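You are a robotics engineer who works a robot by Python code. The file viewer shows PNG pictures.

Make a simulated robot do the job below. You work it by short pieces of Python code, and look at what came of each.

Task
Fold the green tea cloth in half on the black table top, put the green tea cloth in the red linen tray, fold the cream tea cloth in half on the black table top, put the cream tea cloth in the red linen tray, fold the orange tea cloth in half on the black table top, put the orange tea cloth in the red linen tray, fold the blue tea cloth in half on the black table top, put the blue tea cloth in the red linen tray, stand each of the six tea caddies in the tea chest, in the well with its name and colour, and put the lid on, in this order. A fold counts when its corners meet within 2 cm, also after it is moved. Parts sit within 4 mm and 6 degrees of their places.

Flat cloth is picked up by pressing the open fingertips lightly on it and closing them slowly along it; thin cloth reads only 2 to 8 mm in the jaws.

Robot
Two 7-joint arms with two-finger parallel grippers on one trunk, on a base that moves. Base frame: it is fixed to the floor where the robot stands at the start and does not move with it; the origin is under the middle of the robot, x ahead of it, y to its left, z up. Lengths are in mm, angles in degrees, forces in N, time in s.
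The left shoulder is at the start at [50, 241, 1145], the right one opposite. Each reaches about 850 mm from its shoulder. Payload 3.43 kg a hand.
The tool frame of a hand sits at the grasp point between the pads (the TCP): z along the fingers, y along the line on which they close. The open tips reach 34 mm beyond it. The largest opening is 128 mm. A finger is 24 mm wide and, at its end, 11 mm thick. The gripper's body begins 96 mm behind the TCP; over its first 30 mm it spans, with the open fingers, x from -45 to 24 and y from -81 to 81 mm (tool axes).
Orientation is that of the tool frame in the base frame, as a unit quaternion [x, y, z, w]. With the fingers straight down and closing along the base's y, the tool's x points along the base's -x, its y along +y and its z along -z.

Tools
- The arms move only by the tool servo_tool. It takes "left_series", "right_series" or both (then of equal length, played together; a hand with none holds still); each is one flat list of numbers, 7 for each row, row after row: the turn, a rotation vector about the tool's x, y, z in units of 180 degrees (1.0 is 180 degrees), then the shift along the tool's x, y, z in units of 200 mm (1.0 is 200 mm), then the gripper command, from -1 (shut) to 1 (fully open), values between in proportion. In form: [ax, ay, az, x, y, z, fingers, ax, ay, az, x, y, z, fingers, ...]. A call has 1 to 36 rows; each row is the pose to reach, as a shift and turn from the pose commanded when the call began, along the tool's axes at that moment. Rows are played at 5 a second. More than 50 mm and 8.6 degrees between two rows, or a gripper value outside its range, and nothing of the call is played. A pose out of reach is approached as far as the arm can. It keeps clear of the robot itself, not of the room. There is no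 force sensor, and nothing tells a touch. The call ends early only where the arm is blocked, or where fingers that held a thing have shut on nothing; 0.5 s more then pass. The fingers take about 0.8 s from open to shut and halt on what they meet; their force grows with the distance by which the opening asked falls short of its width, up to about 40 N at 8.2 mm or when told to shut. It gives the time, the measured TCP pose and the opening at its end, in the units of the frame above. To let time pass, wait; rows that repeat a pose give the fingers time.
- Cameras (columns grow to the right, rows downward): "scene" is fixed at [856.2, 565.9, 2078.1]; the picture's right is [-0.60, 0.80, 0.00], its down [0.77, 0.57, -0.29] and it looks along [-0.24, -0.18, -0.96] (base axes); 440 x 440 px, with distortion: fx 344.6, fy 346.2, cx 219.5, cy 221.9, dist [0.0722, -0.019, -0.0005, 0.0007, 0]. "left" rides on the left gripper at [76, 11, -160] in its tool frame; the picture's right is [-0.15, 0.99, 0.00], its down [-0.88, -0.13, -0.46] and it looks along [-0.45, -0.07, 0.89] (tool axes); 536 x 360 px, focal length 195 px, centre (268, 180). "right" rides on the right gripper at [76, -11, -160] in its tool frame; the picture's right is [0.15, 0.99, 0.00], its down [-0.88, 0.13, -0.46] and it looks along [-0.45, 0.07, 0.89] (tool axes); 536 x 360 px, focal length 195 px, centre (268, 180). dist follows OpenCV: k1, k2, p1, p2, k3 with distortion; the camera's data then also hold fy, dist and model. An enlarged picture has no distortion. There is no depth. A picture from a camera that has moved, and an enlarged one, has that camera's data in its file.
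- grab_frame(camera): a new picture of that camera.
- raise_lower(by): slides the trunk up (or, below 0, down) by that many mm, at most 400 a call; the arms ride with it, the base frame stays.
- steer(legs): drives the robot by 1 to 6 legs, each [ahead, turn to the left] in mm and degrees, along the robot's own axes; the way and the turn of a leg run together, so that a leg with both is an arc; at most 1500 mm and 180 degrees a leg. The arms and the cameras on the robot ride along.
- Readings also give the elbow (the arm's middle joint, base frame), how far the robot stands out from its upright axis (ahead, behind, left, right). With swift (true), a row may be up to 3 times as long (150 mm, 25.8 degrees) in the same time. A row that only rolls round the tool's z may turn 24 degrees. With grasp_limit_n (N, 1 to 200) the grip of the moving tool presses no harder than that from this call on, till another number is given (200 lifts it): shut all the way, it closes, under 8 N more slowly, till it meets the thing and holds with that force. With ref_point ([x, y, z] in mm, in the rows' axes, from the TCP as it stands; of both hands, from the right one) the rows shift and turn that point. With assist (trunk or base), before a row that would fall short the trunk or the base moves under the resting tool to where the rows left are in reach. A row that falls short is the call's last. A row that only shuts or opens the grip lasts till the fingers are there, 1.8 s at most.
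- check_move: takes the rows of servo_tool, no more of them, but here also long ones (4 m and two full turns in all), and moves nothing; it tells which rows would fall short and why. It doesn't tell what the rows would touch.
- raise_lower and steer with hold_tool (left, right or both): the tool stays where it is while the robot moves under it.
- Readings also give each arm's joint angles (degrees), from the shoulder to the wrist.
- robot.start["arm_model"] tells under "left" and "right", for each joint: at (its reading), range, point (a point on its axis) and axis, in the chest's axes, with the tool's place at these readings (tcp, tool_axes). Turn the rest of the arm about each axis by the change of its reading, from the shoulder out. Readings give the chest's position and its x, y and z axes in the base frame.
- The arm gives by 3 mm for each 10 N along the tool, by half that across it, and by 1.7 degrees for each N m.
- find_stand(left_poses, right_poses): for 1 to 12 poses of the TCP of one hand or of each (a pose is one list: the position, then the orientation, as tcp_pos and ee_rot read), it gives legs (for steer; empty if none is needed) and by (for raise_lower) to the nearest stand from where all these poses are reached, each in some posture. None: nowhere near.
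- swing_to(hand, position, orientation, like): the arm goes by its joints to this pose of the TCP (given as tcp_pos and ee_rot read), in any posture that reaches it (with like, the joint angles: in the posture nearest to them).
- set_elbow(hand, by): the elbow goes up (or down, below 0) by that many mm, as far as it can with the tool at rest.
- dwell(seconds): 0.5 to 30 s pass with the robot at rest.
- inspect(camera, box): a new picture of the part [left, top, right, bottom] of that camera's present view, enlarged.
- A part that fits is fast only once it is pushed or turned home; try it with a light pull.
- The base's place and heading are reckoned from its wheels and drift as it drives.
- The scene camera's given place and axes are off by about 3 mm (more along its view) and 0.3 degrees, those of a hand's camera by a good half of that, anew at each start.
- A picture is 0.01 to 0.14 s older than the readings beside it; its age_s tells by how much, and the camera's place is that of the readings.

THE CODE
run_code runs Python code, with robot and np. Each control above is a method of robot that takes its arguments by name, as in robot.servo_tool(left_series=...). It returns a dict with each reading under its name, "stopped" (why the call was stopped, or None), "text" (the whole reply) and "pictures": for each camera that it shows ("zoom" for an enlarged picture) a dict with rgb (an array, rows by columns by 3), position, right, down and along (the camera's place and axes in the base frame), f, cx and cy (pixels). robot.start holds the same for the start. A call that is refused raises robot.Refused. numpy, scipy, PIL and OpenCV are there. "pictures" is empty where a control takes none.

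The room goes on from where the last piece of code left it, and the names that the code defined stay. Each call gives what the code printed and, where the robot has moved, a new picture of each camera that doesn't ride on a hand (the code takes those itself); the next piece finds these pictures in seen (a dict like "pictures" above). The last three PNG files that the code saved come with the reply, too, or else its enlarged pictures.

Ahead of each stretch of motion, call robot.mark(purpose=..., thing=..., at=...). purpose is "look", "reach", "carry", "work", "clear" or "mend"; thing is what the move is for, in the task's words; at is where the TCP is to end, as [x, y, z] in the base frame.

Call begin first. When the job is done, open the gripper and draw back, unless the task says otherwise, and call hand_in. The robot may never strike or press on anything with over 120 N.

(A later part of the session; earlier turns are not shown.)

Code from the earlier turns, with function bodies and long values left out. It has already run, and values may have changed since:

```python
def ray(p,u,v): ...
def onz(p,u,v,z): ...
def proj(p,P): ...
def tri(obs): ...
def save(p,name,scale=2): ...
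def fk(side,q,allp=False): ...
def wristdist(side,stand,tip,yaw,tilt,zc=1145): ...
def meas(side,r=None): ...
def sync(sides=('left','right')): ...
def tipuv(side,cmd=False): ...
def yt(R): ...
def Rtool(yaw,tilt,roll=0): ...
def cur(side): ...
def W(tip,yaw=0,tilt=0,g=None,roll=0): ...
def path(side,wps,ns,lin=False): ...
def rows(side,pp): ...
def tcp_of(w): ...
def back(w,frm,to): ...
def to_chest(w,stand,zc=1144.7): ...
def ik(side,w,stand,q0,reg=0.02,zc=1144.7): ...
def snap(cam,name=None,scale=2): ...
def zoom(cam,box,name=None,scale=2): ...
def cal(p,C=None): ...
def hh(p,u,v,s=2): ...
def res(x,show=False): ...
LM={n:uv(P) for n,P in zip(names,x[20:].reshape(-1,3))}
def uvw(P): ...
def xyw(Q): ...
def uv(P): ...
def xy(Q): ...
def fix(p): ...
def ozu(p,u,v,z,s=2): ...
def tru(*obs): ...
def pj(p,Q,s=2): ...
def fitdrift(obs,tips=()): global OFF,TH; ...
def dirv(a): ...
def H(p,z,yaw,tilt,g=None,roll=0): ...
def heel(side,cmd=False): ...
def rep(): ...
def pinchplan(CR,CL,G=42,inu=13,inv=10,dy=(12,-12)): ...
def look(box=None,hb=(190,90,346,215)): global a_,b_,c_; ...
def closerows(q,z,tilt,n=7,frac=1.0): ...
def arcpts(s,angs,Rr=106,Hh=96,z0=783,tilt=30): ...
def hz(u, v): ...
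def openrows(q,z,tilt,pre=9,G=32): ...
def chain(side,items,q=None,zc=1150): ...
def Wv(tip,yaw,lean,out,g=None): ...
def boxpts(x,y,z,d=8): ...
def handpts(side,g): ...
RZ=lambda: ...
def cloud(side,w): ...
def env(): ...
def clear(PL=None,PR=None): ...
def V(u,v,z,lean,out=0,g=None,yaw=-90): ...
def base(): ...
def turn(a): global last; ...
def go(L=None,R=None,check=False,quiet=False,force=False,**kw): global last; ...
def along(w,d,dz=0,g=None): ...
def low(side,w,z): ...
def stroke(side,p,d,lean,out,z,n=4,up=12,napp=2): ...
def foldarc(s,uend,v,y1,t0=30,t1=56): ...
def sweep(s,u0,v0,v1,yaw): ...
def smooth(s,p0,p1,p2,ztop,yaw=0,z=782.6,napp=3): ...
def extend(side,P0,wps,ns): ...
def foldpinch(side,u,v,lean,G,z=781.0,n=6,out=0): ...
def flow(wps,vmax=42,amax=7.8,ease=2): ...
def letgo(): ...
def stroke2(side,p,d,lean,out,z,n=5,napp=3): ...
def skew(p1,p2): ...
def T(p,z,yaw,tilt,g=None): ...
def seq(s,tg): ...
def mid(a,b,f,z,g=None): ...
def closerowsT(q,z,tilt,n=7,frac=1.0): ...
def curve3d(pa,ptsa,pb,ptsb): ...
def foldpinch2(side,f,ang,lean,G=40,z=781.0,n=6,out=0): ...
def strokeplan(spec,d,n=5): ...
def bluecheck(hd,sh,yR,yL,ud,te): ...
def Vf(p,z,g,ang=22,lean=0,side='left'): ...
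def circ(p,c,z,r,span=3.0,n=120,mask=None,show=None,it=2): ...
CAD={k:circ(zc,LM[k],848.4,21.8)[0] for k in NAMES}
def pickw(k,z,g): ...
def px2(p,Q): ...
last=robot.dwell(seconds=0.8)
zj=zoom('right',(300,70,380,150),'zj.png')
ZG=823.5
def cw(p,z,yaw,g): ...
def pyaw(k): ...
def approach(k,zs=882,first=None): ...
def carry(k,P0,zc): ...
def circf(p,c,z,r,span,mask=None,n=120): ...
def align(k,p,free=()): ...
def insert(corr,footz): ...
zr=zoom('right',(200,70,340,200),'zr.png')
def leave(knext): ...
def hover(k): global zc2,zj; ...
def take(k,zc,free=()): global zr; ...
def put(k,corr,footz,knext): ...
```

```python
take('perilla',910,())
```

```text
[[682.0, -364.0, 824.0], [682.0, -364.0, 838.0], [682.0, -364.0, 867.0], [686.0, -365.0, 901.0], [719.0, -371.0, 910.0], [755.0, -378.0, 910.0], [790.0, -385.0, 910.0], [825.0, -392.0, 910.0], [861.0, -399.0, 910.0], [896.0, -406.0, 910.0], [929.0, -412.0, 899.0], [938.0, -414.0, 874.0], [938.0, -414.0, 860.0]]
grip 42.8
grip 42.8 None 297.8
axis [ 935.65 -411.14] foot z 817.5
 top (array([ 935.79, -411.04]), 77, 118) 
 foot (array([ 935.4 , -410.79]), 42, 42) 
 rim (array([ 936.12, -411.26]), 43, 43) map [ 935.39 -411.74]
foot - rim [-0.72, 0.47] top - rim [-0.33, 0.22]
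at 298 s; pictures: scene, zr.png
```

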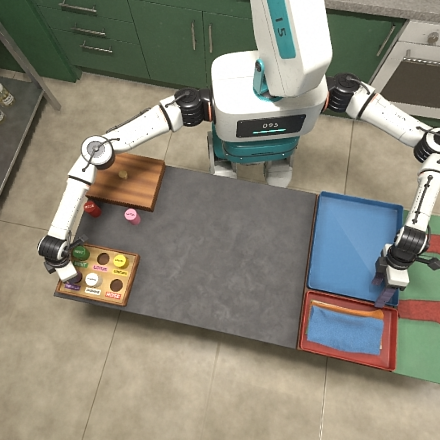

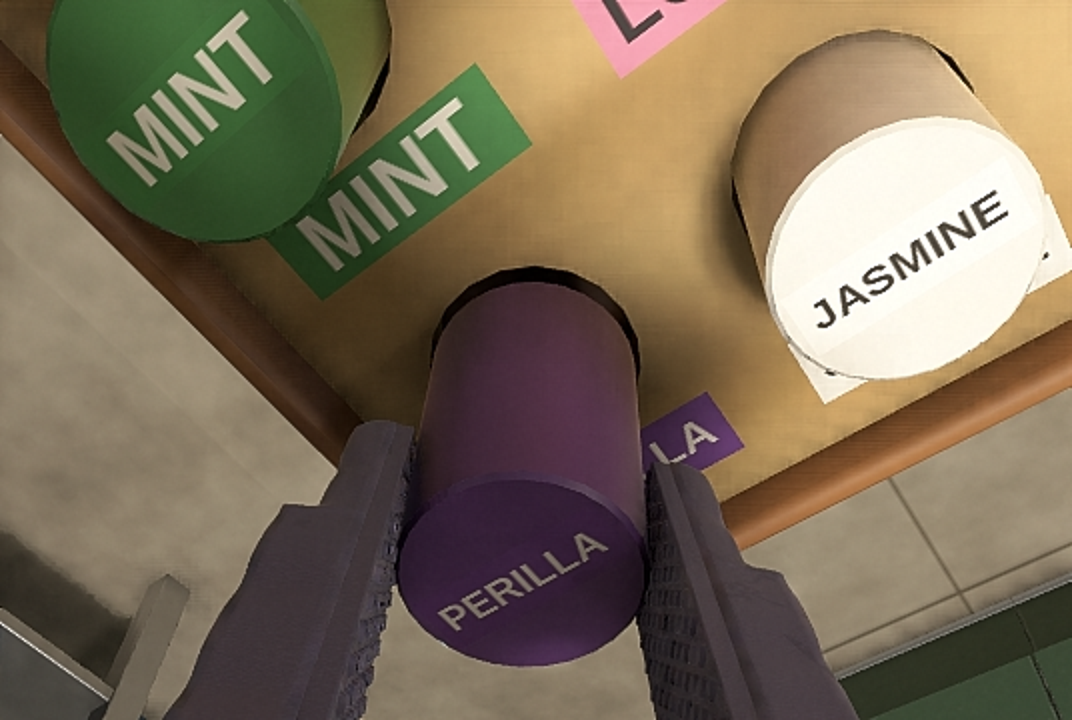

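```python
refP=snap('right'); refP2=zoom('right',(120,60,420,260))
put('perilla',(0.5,-0.35),817.5,'rose')
```

```text
seated [0.75 0.2  0.44] 42.8 None
rose top (array([ 0.65, -0.07]), (100, 120)) foot (array([0.54, 0.06]), (31, 31))
at 303 s; pictures: scene, zj.png, zc.png
```

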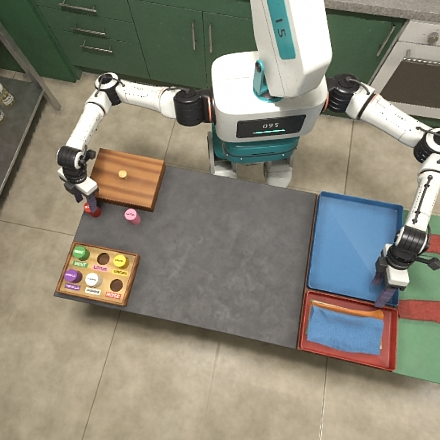

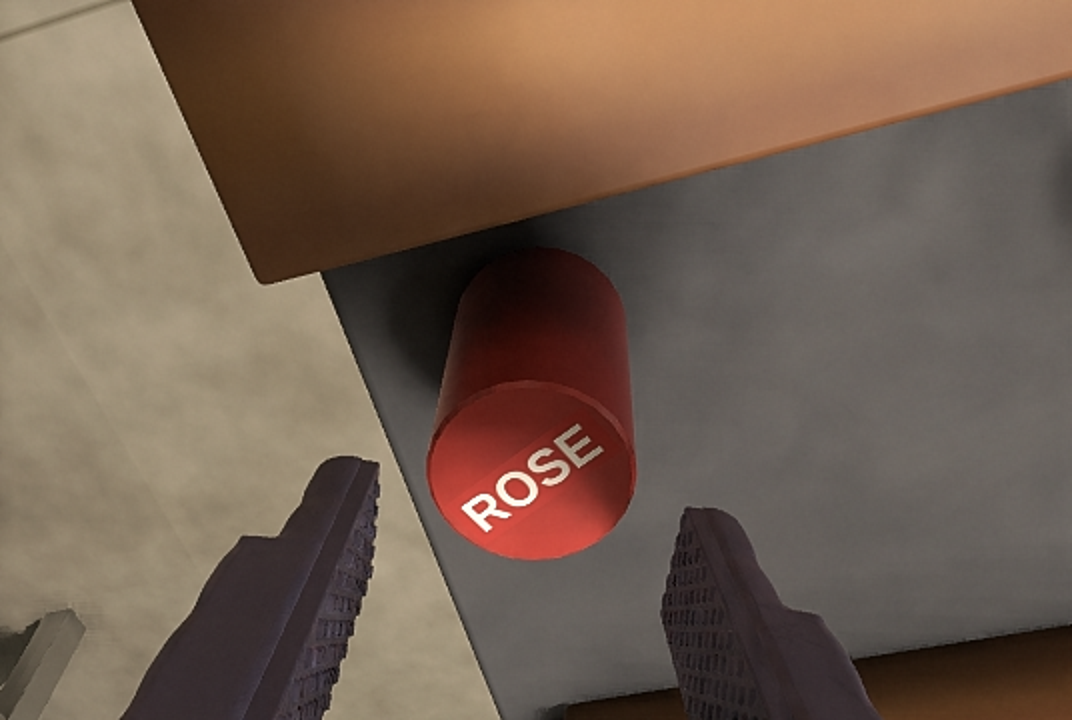

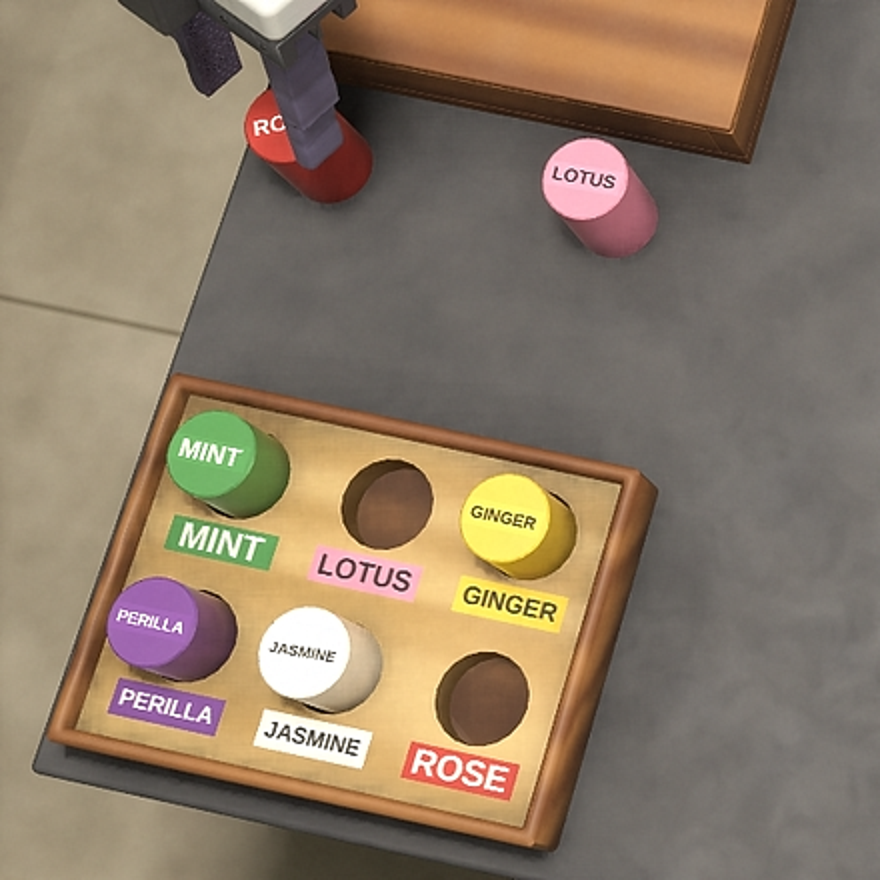

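```python
refR=zj; refR1=snap('right')
take('rose',910,('lotus',))
```

```text
[[678.0, -434.0, 824.0], [678.0, -434.0, 838.0], [678.0, -434.0, 868.0], [684.0, -430.0, 902.0], [714.0, -410.0, 910.0], [745.0, -390.0, 910.0], [776.0, -369.0, 910.0], [807.0, -349.0, 910.0], [838.0, -328.0, 910.0], [869.0, -308.0, 910.0], [900.0, -287.0, 910.0], [929.0, -268.0, 900.0], [938.0, -262.0, 875.0], [938.0, -262.0, 860.0]]
grip 43.2
grip 43.2 None 308.8
axis [ 936.63 -260.11] foot z 816.8
 top (array([ 936.49, -259.99]), 66, 117) 
 foot (array([ 936.44, -259.63]), 43, 43) 
 rim (array([ 936.08, -259.07]), 43, 43) map [ 935.95 -260.03]
  lotus ([0.18, 0.72], (62, 62))
foot - rim [0.37, -0.56] top - rim [0.42, -0.92]
at 309 s; pictures: scene, zr.png
```

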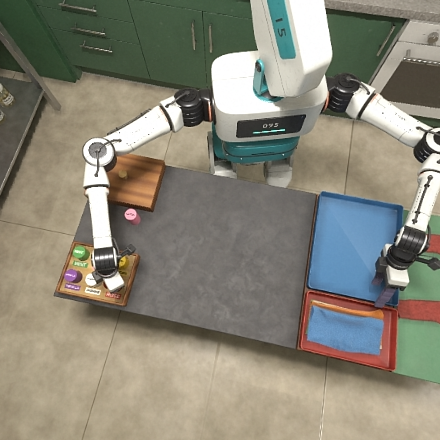

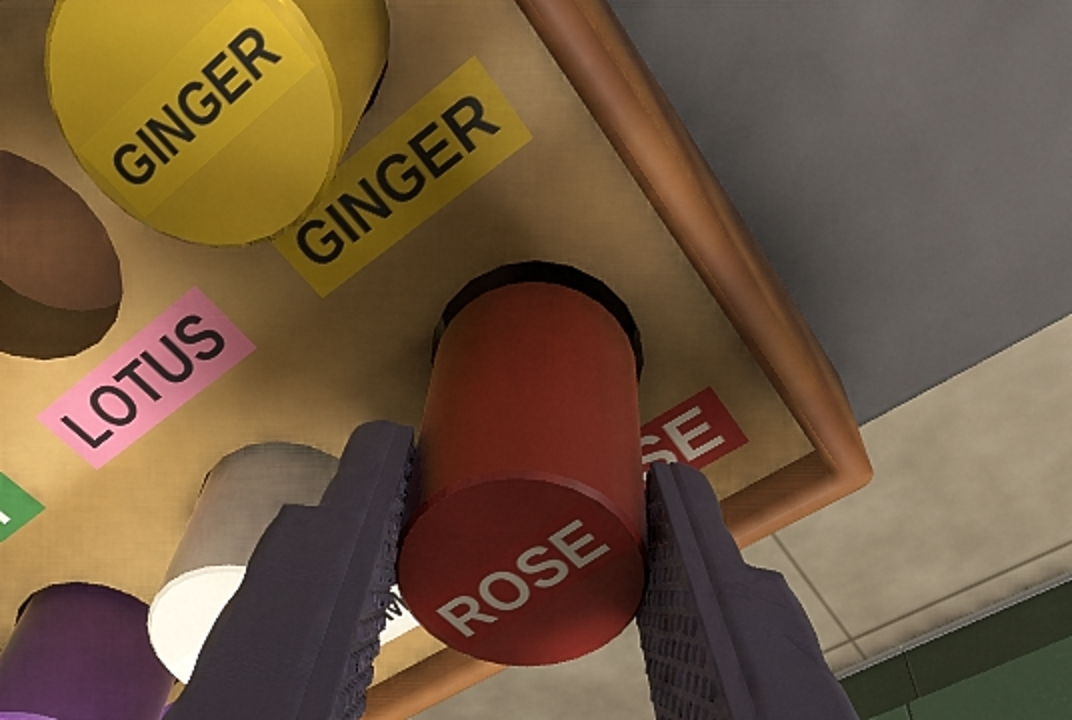

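```python
refRo=zr
put('rose',(-0.4,0.65),816.8,'lotus')
```

```text
seated [ 0.41  0.19 -0.25] 43.2 None
lotus top (array([-0.16, -0.1 ]), (87, 120)) foot (array([-0.2 ,  0.27]), (34, 34))
at 314 s; pictures: scene, zj.png, zc.png
```

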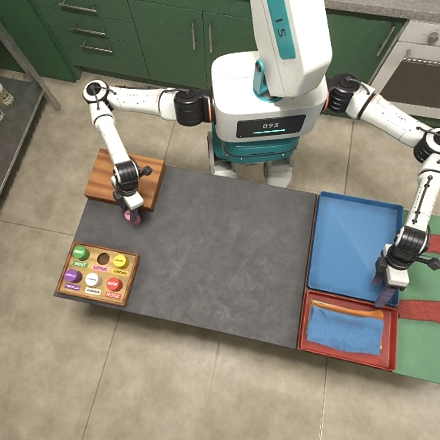

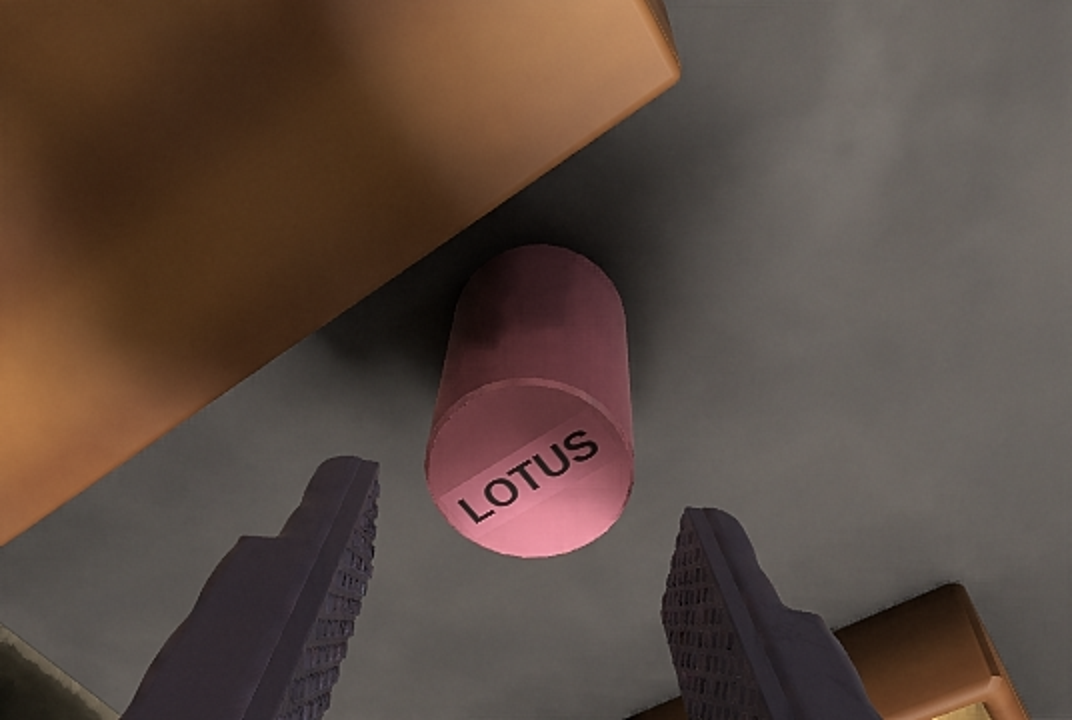

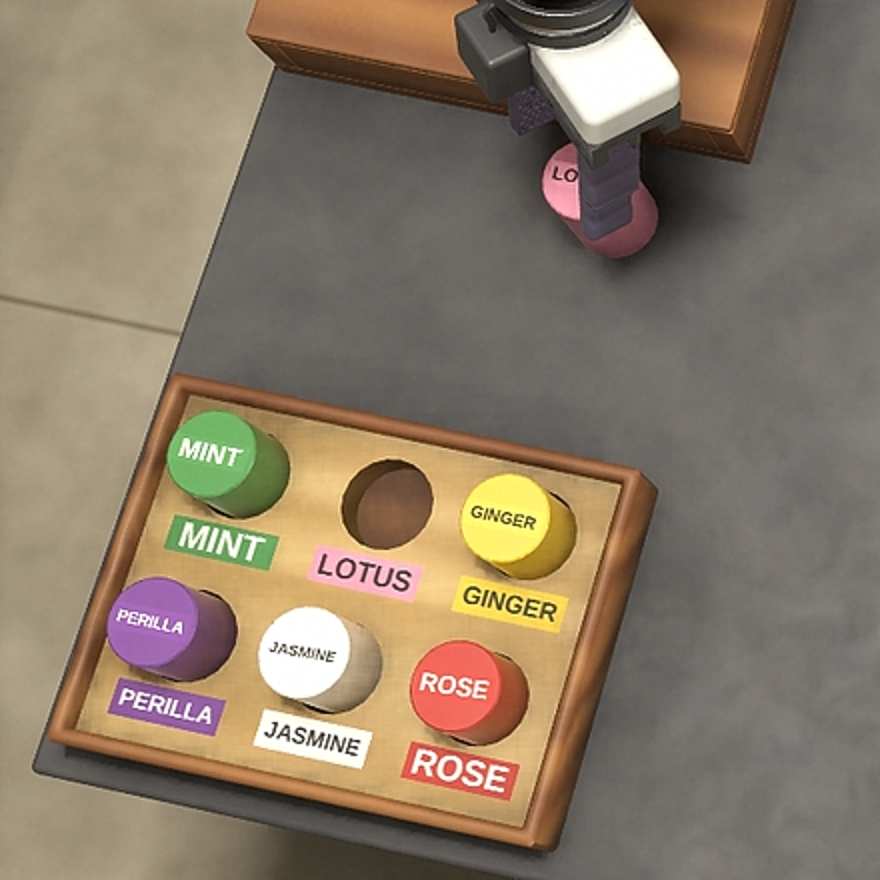

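```python
refL=zj; refL1=snap('right')
take('lotus',886,())
```

```text
[[676.0, -275.0, 824.0], [676.0, -275.0, 837.0], [676.0, -275.0, 865.0], [699.0, -283.0, 886.0], [732.0, -295.0, 886.0], [765.0, -306.0, 886.0], [798.0, -318.0, 886.0], [831.0, -329.0, 886.0], [854.0, -338.0, 874.0], [854.0, -338.0, 860.0]]
grip 42.8
grip 42.8 None 319.2
axis [ 852.6  -336.12] foot z 817.5
 top (array([ 853.03, -336.52]), 63, 119) 
 foot (array([ 852.73, -335.82]), 43, 43) 
 rim (array([ 852.16, -335.18]), 43, 43) map [ 851.81 -335.56]
foot - rim [0.58, -0.64] top - rim [0.87, -1.33]
at 319 s; pictures: scene, zr.png
```

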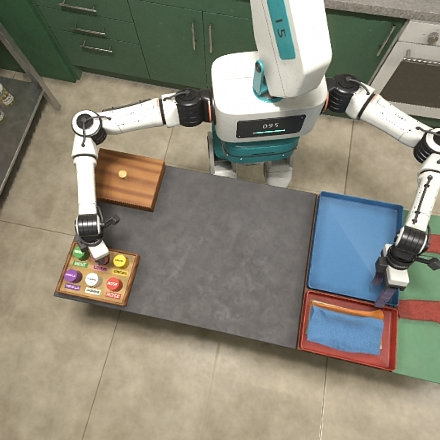

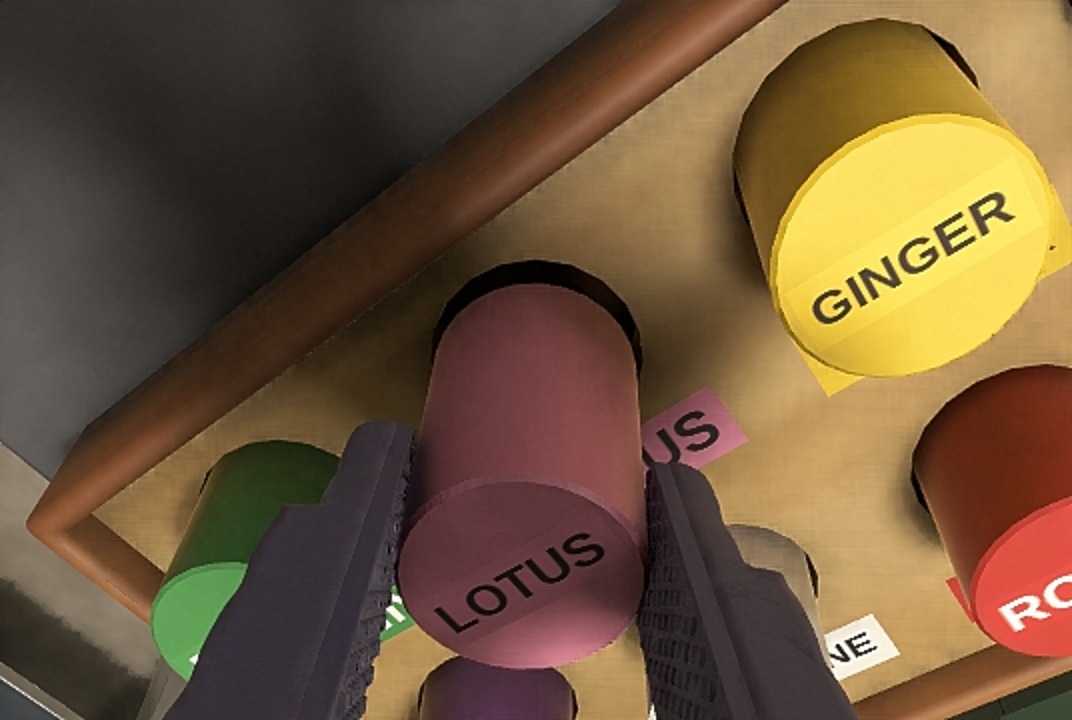

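```python
refLo=zr
zd=zoom('scene',(84,140,172,218),'zd.png'); zd2=zoom('scene',(140,192,166,216),'zd2.png'); zk=zoom('scene',(112,163,134,185),'zk.png')
print(circ(zk,LM['knob'],862.2,15))
```

```text
(array([ 525.85, -344.28,  862.2 ]), np.float64(15.617754071437119), np.int64(120), 120)
at 319 s; pictures: zd.png, zd2.png, zk.png
```

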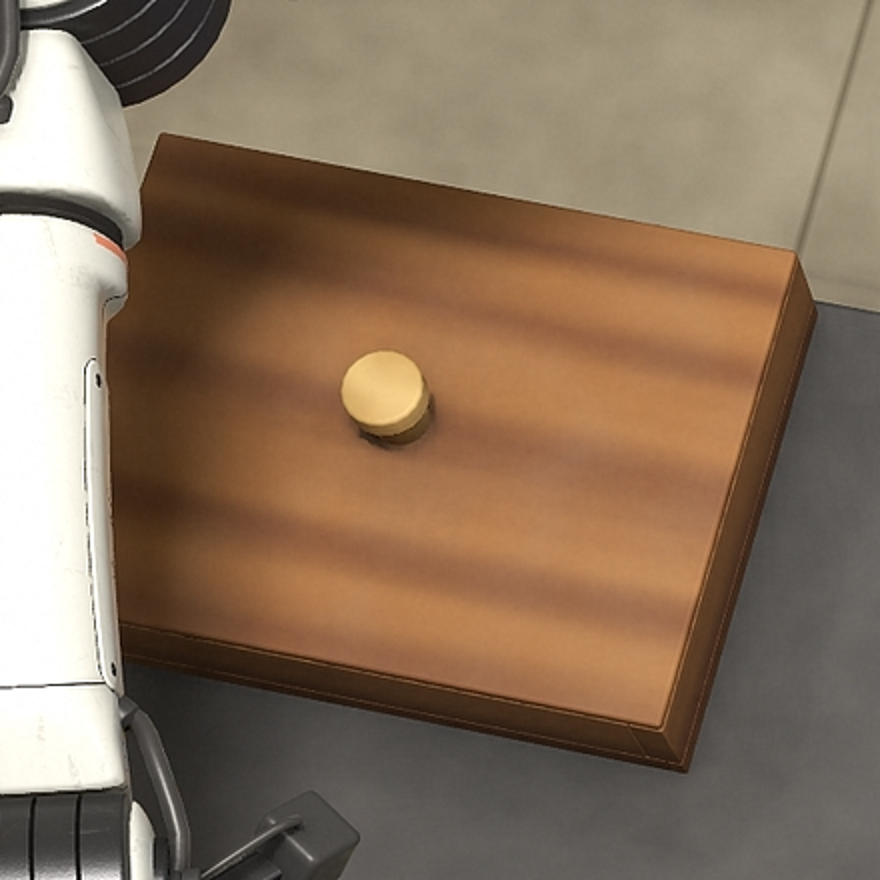

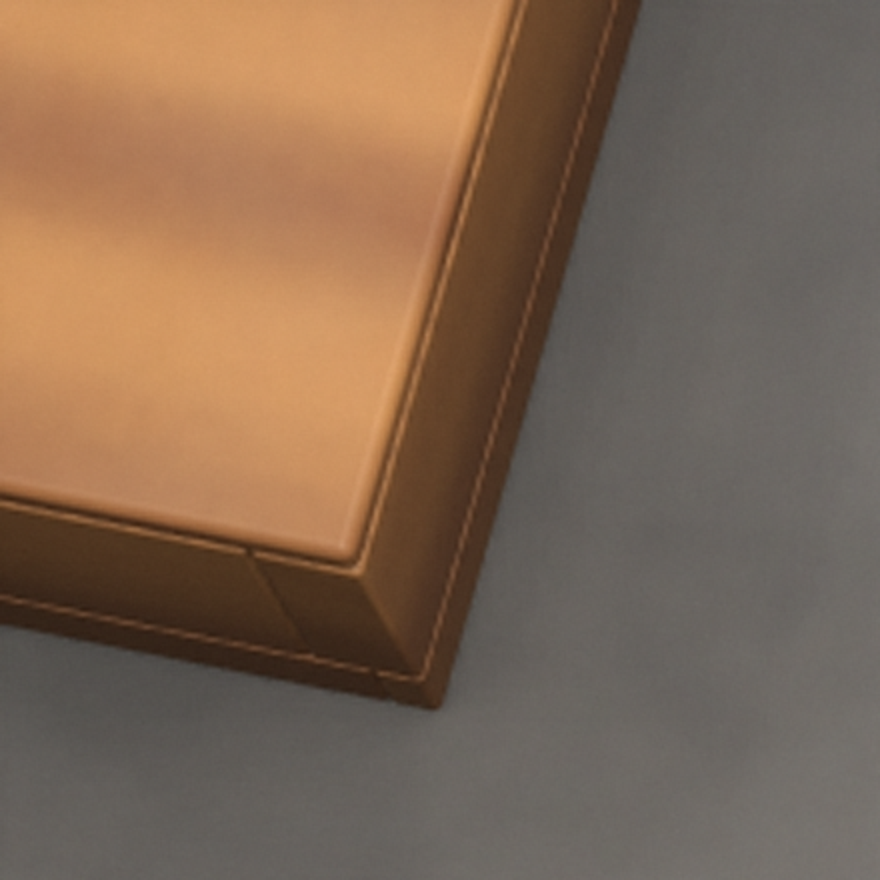

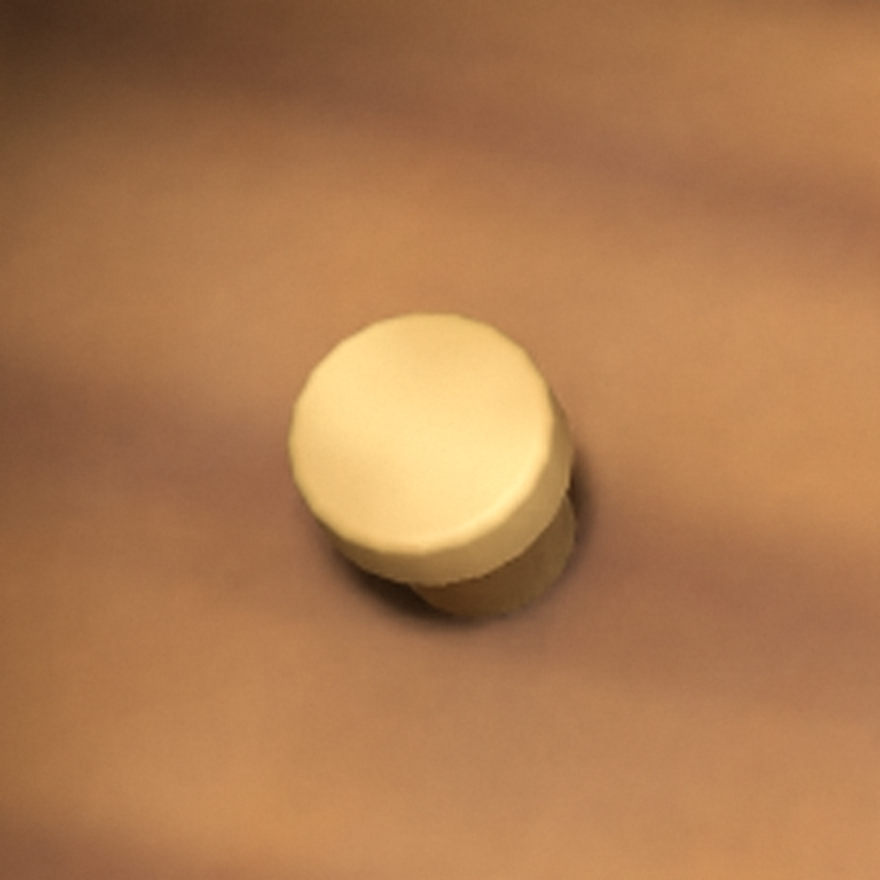

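```python
import inspect as _i, dis
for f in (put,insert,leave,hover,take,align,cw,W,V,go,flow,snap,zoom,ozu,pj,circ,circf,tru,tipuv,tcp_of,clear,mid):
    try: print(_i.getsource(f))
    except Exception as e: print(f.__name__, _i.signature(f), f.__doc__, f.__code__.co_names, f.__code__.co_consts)
print(cur('right'), cur('left'))
rep()
zs0=zoom('scene',[30,120,200,320],'zs0')
```

```text
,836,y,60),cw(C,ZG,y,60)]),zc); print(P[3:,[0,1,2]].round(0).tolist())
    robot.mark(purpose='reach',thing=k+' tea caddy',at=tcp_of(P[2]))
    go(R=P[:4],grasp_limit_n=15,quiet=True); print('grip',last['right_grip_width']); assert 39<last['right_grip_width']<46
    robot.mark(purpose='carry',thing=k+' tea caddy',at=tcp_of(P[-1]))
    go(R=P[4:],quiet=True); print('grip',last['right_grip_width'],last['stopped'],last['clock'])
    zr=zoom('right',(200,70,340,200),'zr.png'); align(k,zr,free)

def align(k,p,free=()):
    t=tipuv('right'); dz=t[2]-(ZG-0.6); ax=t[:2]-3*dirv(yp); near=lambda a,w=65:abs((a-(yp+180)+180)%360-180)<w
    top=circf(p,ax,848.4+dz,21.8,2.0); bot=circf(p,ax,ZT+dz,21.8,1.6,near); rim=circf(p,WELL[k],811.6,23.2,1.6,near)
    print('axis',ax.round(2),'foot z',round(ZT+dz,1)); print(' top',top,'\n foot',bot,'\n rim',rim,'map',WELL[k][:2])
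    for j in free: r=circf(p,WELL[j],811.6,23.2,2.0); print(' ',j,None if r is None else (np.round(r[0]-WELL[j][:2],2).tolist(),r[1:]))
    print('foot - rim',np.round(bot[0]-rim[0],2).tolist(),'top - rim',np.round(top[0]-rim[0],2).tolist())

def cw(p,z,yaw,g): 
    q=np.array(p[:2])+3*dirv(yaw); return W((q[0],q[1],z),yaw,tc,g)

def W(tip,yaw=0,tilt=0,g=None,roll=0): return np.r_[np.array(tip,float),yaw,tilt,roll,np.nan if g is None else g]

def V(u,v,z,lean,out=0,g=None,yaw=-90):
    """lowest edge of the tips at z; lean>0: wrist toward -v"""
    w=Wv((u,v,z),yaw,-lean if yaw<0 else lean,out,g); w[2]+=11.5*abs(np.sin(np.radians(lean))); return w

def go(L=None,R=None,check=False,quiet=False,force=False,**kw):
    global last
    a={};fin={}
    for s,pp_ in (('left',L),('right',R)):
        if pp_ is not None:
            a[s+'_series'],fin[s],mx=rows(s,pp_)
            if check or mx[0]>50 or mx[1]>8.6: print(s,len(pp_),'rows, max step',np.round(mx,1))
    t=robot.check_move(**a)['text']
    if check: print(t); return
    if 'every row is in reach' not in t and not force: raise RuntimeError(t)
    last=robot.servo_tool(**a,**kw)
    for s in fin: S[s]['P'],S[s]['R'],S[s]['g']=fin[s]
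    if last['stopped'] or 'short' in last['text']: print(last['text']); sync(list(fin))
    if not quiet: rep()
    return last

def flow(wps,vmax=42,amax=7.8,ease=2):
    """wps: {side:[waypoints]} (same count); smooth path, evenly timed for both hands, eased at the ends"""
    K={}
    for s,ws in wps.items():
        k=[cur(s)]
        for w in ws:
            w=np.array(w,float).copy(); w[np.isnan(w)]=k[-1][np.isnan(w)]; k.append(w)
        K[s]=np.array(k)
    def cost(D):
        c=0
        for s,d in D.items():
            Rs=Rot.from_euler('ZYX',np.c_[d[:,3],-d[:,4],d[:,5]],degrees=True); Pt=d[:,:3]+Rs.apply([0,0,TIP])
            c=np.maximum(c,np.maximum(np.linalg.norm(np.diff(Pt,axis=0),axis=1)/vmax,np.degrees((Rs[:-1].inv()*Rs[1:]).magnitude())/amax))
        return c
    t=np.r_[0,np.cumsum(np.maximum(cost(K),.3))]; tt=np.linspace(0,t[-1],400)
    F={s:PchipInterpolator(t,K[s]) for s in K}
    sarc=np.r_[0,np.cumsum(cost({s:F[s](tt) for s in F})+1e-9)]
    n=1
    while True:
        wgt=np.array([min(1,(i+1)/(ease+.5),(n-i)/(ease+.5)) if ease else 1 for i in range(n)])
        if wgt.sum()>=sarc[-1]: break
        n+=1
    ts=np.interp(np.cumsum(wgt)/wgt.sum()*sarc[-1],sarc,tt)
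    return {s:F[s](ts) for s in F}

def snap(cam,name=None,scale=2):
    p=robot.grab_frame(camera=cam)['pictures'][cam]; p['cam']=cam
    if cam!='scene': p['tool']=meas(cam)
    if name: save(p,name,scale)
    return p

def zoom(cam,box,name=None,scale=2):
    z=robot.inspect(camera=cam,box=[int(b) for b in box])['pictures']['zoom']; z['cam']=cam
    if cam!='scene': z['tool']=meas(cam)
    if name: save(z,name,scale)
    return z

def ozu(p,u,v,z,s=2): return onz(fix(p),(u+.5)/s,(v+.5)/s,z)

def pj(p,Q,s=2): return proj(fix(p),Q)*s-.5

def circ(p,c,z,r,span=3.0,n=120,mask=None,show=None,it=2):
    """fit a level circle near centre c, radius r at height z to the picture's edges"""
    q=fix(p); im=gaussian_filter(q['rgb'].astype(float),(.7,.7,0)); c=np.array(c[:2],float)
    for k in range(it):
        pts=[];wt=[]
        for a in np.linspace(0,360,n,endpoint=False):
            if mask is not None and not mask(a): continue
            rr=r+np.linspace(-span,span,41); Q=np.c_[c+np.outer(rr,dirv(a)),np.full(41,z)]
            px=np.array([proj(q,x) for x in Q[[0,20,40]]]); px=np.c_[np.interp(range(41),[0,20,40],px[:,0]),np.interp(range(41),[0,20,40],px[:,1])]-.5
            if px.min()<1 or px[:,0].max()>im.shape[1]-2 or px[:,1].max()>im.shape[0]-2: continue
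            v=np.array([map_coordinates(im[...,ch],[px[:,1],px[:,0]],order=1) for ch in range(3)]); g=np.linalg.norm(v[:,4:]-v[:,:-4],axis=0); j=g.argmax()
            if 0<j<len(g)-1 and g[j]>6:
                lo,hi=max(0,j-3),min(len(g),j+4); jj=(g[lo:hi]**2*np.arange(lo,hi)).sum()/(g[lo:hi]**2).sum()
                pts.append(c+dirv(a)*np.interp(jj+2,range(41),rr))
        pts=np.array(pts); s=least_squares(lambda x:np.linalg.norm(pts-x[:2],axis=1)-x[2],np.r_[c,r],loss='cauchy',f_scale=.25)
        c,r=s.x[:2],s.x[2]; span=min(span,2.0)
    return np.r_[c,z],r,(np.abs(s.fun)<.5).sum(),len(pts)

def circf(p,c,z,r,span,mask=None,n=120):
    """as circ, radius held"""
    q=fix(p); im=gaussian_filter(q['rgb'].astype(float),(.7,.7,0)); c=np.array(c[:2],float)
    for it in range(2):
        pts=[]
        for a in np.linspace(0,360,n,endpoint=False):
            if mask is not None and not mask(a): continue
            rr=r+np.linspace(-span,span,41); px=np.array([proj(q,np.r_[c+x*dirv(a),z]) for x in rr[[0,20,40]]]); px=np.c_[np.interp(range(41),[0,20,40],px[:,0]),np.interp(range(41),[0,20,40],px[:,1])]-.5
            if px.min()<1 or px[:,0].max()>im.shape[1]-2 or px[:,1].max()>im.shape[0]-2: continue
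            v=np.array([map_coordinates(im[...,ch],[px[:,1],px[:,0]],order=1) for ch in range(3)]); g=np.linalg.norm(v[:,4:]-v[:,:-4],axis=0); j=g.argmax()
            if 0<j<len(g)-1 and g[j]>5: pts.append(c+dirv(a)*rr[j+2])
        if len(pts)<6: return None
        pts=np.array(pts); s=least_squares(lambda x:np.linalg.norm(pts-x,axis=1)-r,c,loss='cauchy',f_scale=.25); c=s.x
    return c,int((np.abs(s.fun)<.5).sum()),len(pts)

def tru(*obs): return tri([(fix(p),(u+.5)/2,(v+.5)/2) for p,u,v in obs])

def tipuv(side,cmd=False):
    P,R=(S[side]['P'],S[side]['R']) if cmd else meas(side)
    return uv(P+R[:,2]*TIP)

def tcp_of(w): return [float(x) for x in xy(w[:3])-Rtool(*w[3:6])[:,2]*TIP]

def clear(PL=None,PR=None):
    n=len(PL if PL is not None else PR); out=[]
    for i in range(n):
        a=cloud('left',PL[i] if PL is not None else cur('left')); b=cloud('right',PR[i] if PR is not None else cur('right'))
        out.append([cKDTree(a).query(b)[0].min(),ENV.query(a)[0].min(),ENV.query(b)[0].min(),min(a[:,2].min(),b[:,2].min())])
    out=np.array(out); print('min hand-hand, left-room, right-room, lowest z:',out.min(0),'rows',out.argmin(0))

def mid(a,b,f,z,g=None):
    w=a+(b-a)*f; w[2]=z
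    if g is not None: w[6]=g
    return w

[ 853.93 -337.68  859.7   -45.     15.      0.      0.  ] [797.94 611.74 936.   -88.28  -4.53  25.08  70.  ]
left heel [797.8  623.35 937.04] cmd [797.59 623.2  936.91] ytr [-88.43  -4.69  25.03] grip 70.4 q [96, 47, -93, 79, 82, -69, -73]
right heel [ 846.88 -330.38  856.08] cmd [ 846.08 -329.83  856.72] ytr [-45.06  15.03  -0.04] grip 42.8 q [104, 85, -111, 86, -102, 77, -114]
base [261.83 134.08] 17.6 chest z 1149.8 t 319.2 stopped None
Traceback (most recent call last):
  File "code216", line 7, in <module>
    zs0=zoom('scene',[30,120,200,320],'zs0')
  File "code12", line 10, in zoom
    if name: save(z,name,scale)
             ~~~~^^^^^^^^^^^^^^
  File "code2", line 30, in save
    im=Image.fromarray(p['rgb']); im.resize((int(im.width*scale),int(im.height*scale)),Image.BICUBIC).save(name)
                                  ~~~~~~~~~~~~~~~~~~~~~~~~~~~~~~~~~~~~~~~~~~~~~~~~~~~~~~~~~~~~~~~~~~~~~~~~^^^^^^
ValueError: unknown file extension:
at 319 s; pictures: 816_zoom.png
```

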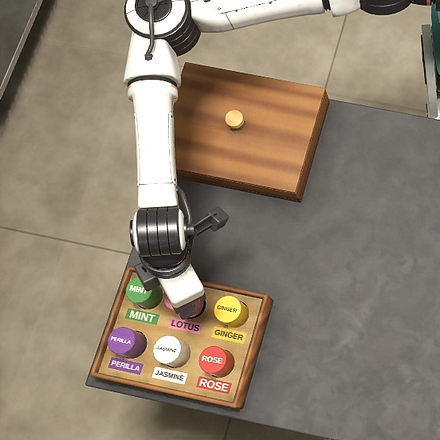

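```python
zc1=zoom('scene',[52,236,146,312],'zc1.png'); zd1=zoom('scene',[84,140,172,218],'zd1.png'); pr=snap('right','pr.png')
```

```text
at 319 s; pictures: zc1.png, zd1.png, pr.png
```

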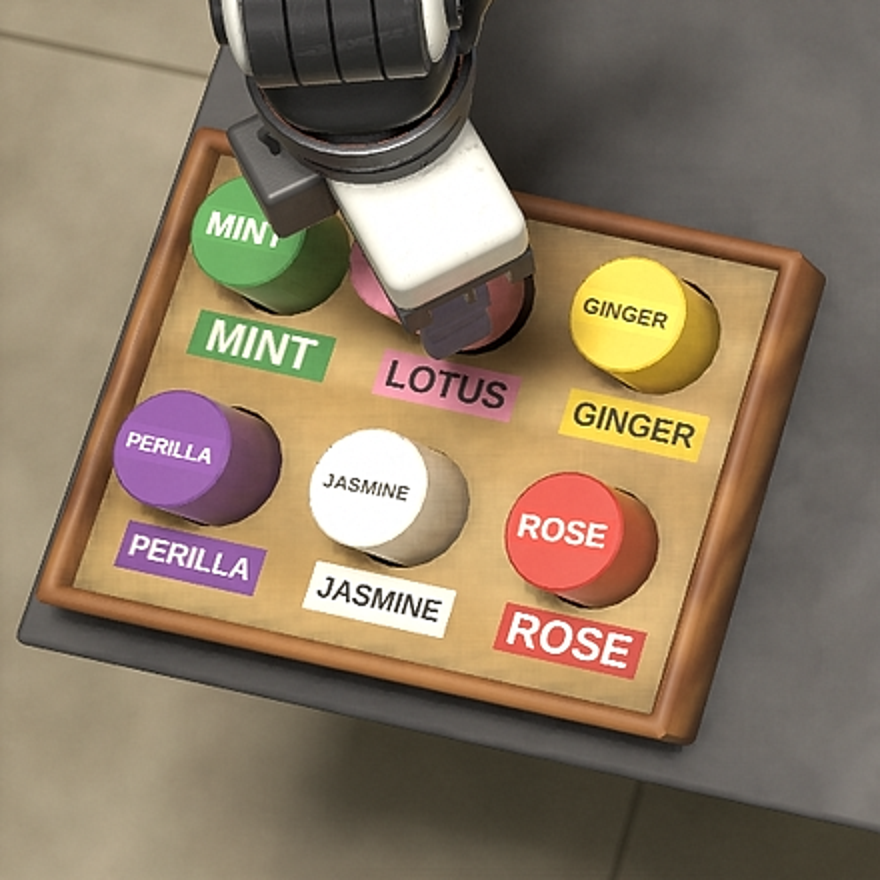

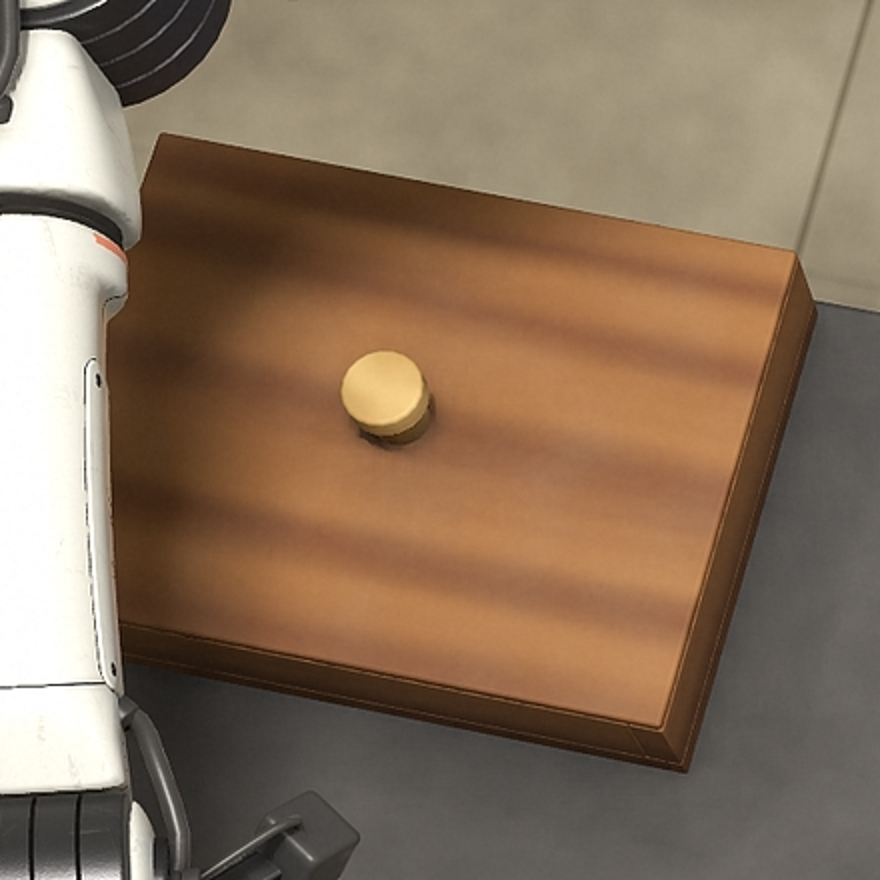

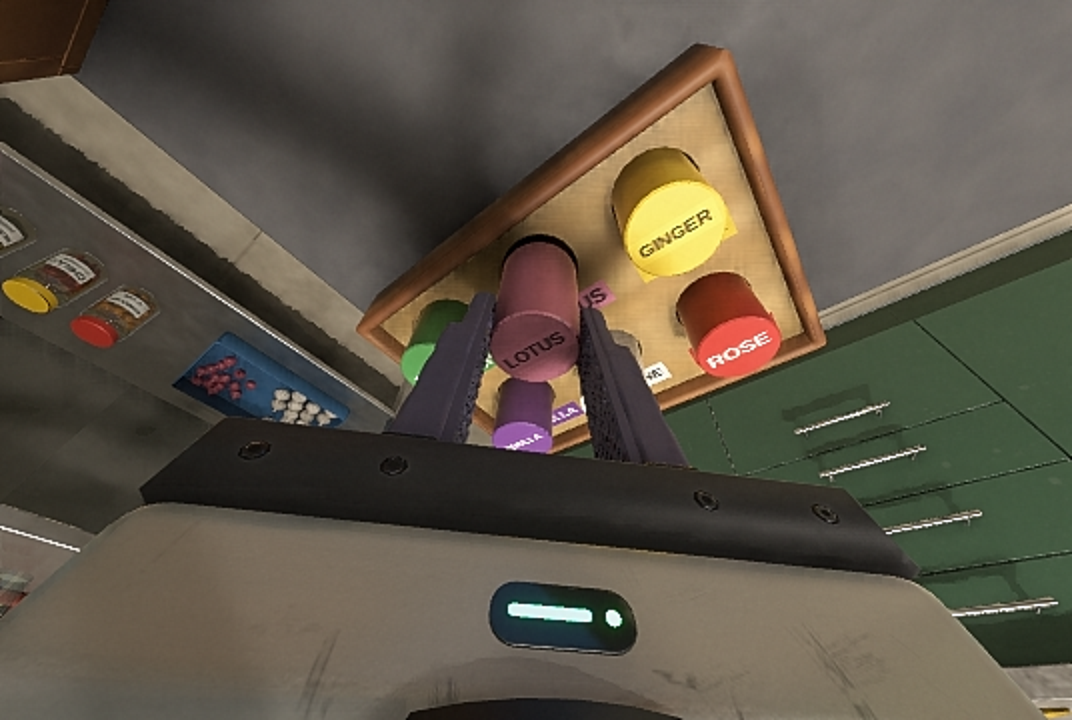

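```python
KN=np.array([525.85,-344.3]); 
def kw_(z,g,yaw=-45,tilt=15,c=None):
    q=(KN if c is None else np.array(c))+15*np.tan(np.radians(tilt))*dirv(yaw); return W((q[0],q[1],z),yaw,tilt,g)
h=kw_(872,60)
P=flow({'right':[cur('right')+[0,0,25,0,0,0,0],kw_(884,60),kw_(841,60),kw_(940,60),kw_(940,60,c=(906,-336)),kw_(870,60,c=(906,-336))]})['right']
go(R=P,check=True); clear(PR=P)
print([round(x,1) for x in circ(zd1,(525.85,-344.3),862.2,15.5)[0]])
```

```text
right 25 rows, max step [40.3  0. ]
right hand would fall short: row 10, 11, 12, 13 (row 10: joint 2 at its end (1 is at the shoulder); short by 25.0 mm and 0.0 degrees; another posture of the arm reaches the last pose; with assist the robot looks for a place from which the rows are in reach)
min hand-hand, left-room, right-room, lowest z: [769.28 101.4    9.23 855.43] rows [19  0  9 10]
[np.float64(525.8), np.float64(-344.3), np.float64(862.2)]
at 319 s; pictures: scene
```

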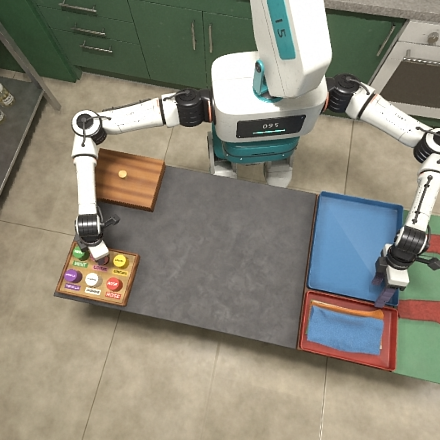

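```python
print([(j['range']) for j in robot.start['arm_model']['right']['joints']] if 'joints' in robot.start['arm_model']['right'] else robot.start['arm_model']['right'])
def trial(yaw,tilt,dz=0):
    c=cur('right'); g=kw_(841,60,yaw,tilt)
    P=flow({'right':[c+[0,0,25,0,0,0,0],kw_(884,60,yaw,tilt),g,kw_(935,60,yaw,tilt),kw_(935,60,yaw,tilt,c=(906,-336)),kw_(870,60,yaw,tilt,c=(906,-336))]})['right']
    ser,_,mx=rows('right',P[:36]); t=robot.check_move(right_series=ser)['text']; return len(P),t[:170]
for yaw in (-20,-45,-70,-90):
    for tilt in (0,15,30):
        print(yaw,tilt,trial(yaw,tilt))
```

```text
{'at': [121.66, 7.96, -89.15, 88.15, -58.74, 95.78, -97.9], 'range': [[-66.0, 170.0], [-23.0, 147.0], [-147.0, 147.0], [2.0, 144.0], [-164.0, 164.0], [-115.0, 115.0], [-172.0, 172.0]], 'point': [[50.0, -176.7, 0.0], [50.0, -241.1, 0.0], [128.4, -254.0, 48.3], [313.5, -264.3, 162.9], [343.5, -173.1, 183.0], [371.5, 27.9, 203.8], [371.5, 28.0, 148.8]], 'axis': [[0.0, -1.0, 0.0], [0.5249, 0.0, -0.8511], [0.8429, -0.1385, 0.5199], [-0.5266, -0.0147, 0.85], [0.1373, 0.9853, 0.1021], [-0.9904, 0.1381, -0.0006], [0.0008, 0.0014, -1.0]], 'slides': [False, False, False, False, False, False, False], 'tcp': [371.7, 28.2, -32.2], 'tool_axes': [[-1.0, 0.0006, -0.0008], [0.0006, 1.0, 0.0014], [0.0008, 0.0014, -1.0]]}
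-20 0 (24, 'every row is in reach')
-20 15 (24, 'right hand would fall short: row 9, 10, 11, 12, 13 (row 9: joint 2 at its end (1 is at the shoulder); short by 25.0 mm and 2.0 degrees; another posture of the arm reaches')
-20 30 (24, 'right hand would fall short: row 8, 9, 10, 11, 12, 13, 14 (row 8: joint 2, 4 at its end (1 is at the shoulder); short by 17.0 mm and 1.0 degrees; another posture of the a')
-45 0 (24, 'every row is in reach')
-45 15 (24, 'right hand would fall short: row 9, 10, 11, 12 (row 9: joint 2 at its end (1 is at the shoulder); short by 9.0 mm and 0.0 degrees; another posture of the arm reaches the ')
-45 30 (24, 'right hand would fall short: row 8, 9, 10, 11, 12, 13, 14 (row 8: joint 4 at its end (1 is at the shoulder); short by 22.0 mm and 1.0 degrees; another posture of the arm ')
-70 0 (24, 'every row is in reach')
-70 15 (24, 'every row is in reach')
-70 30 (24, 'right hand would fall short: row 8, 9, 10, 11, 12, 13, 14 (row 8: joint 4 at its end (1 is at the shoulder); short by 18.0 mm and 2.0 degrees; another posture of the arm ')
-90 0 (24, 'every row is in reach')
-90 15 (24, 'every row is in reach')
-90 30 (24, 'right hand would fall short: row 9, 10, 11, 12, 13 (row 9: joint 4 at its end (1 is at the shoulder); short by 36.0 mm and 5.0 degrees; another posture of the arm reaches')
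at 319 s; pictures: scene
```

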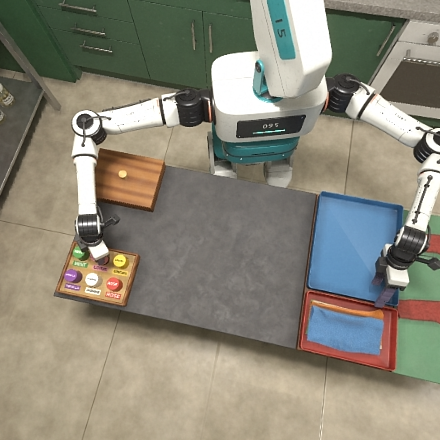

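```python
cNL=zoom('right',(290,10,410,91),'cNL.png'); cFL=zoom('right',(350,115,450,182),'cFL.png'); cNR=zoom('right',(165,115,265,182),'cNR.png')
print(uv(pr['position']))
```

```text
[ 759.77 -258.7  1026.5 ]
at 319 s; pictures: cNL.png, cFL.png, cNR.png
```

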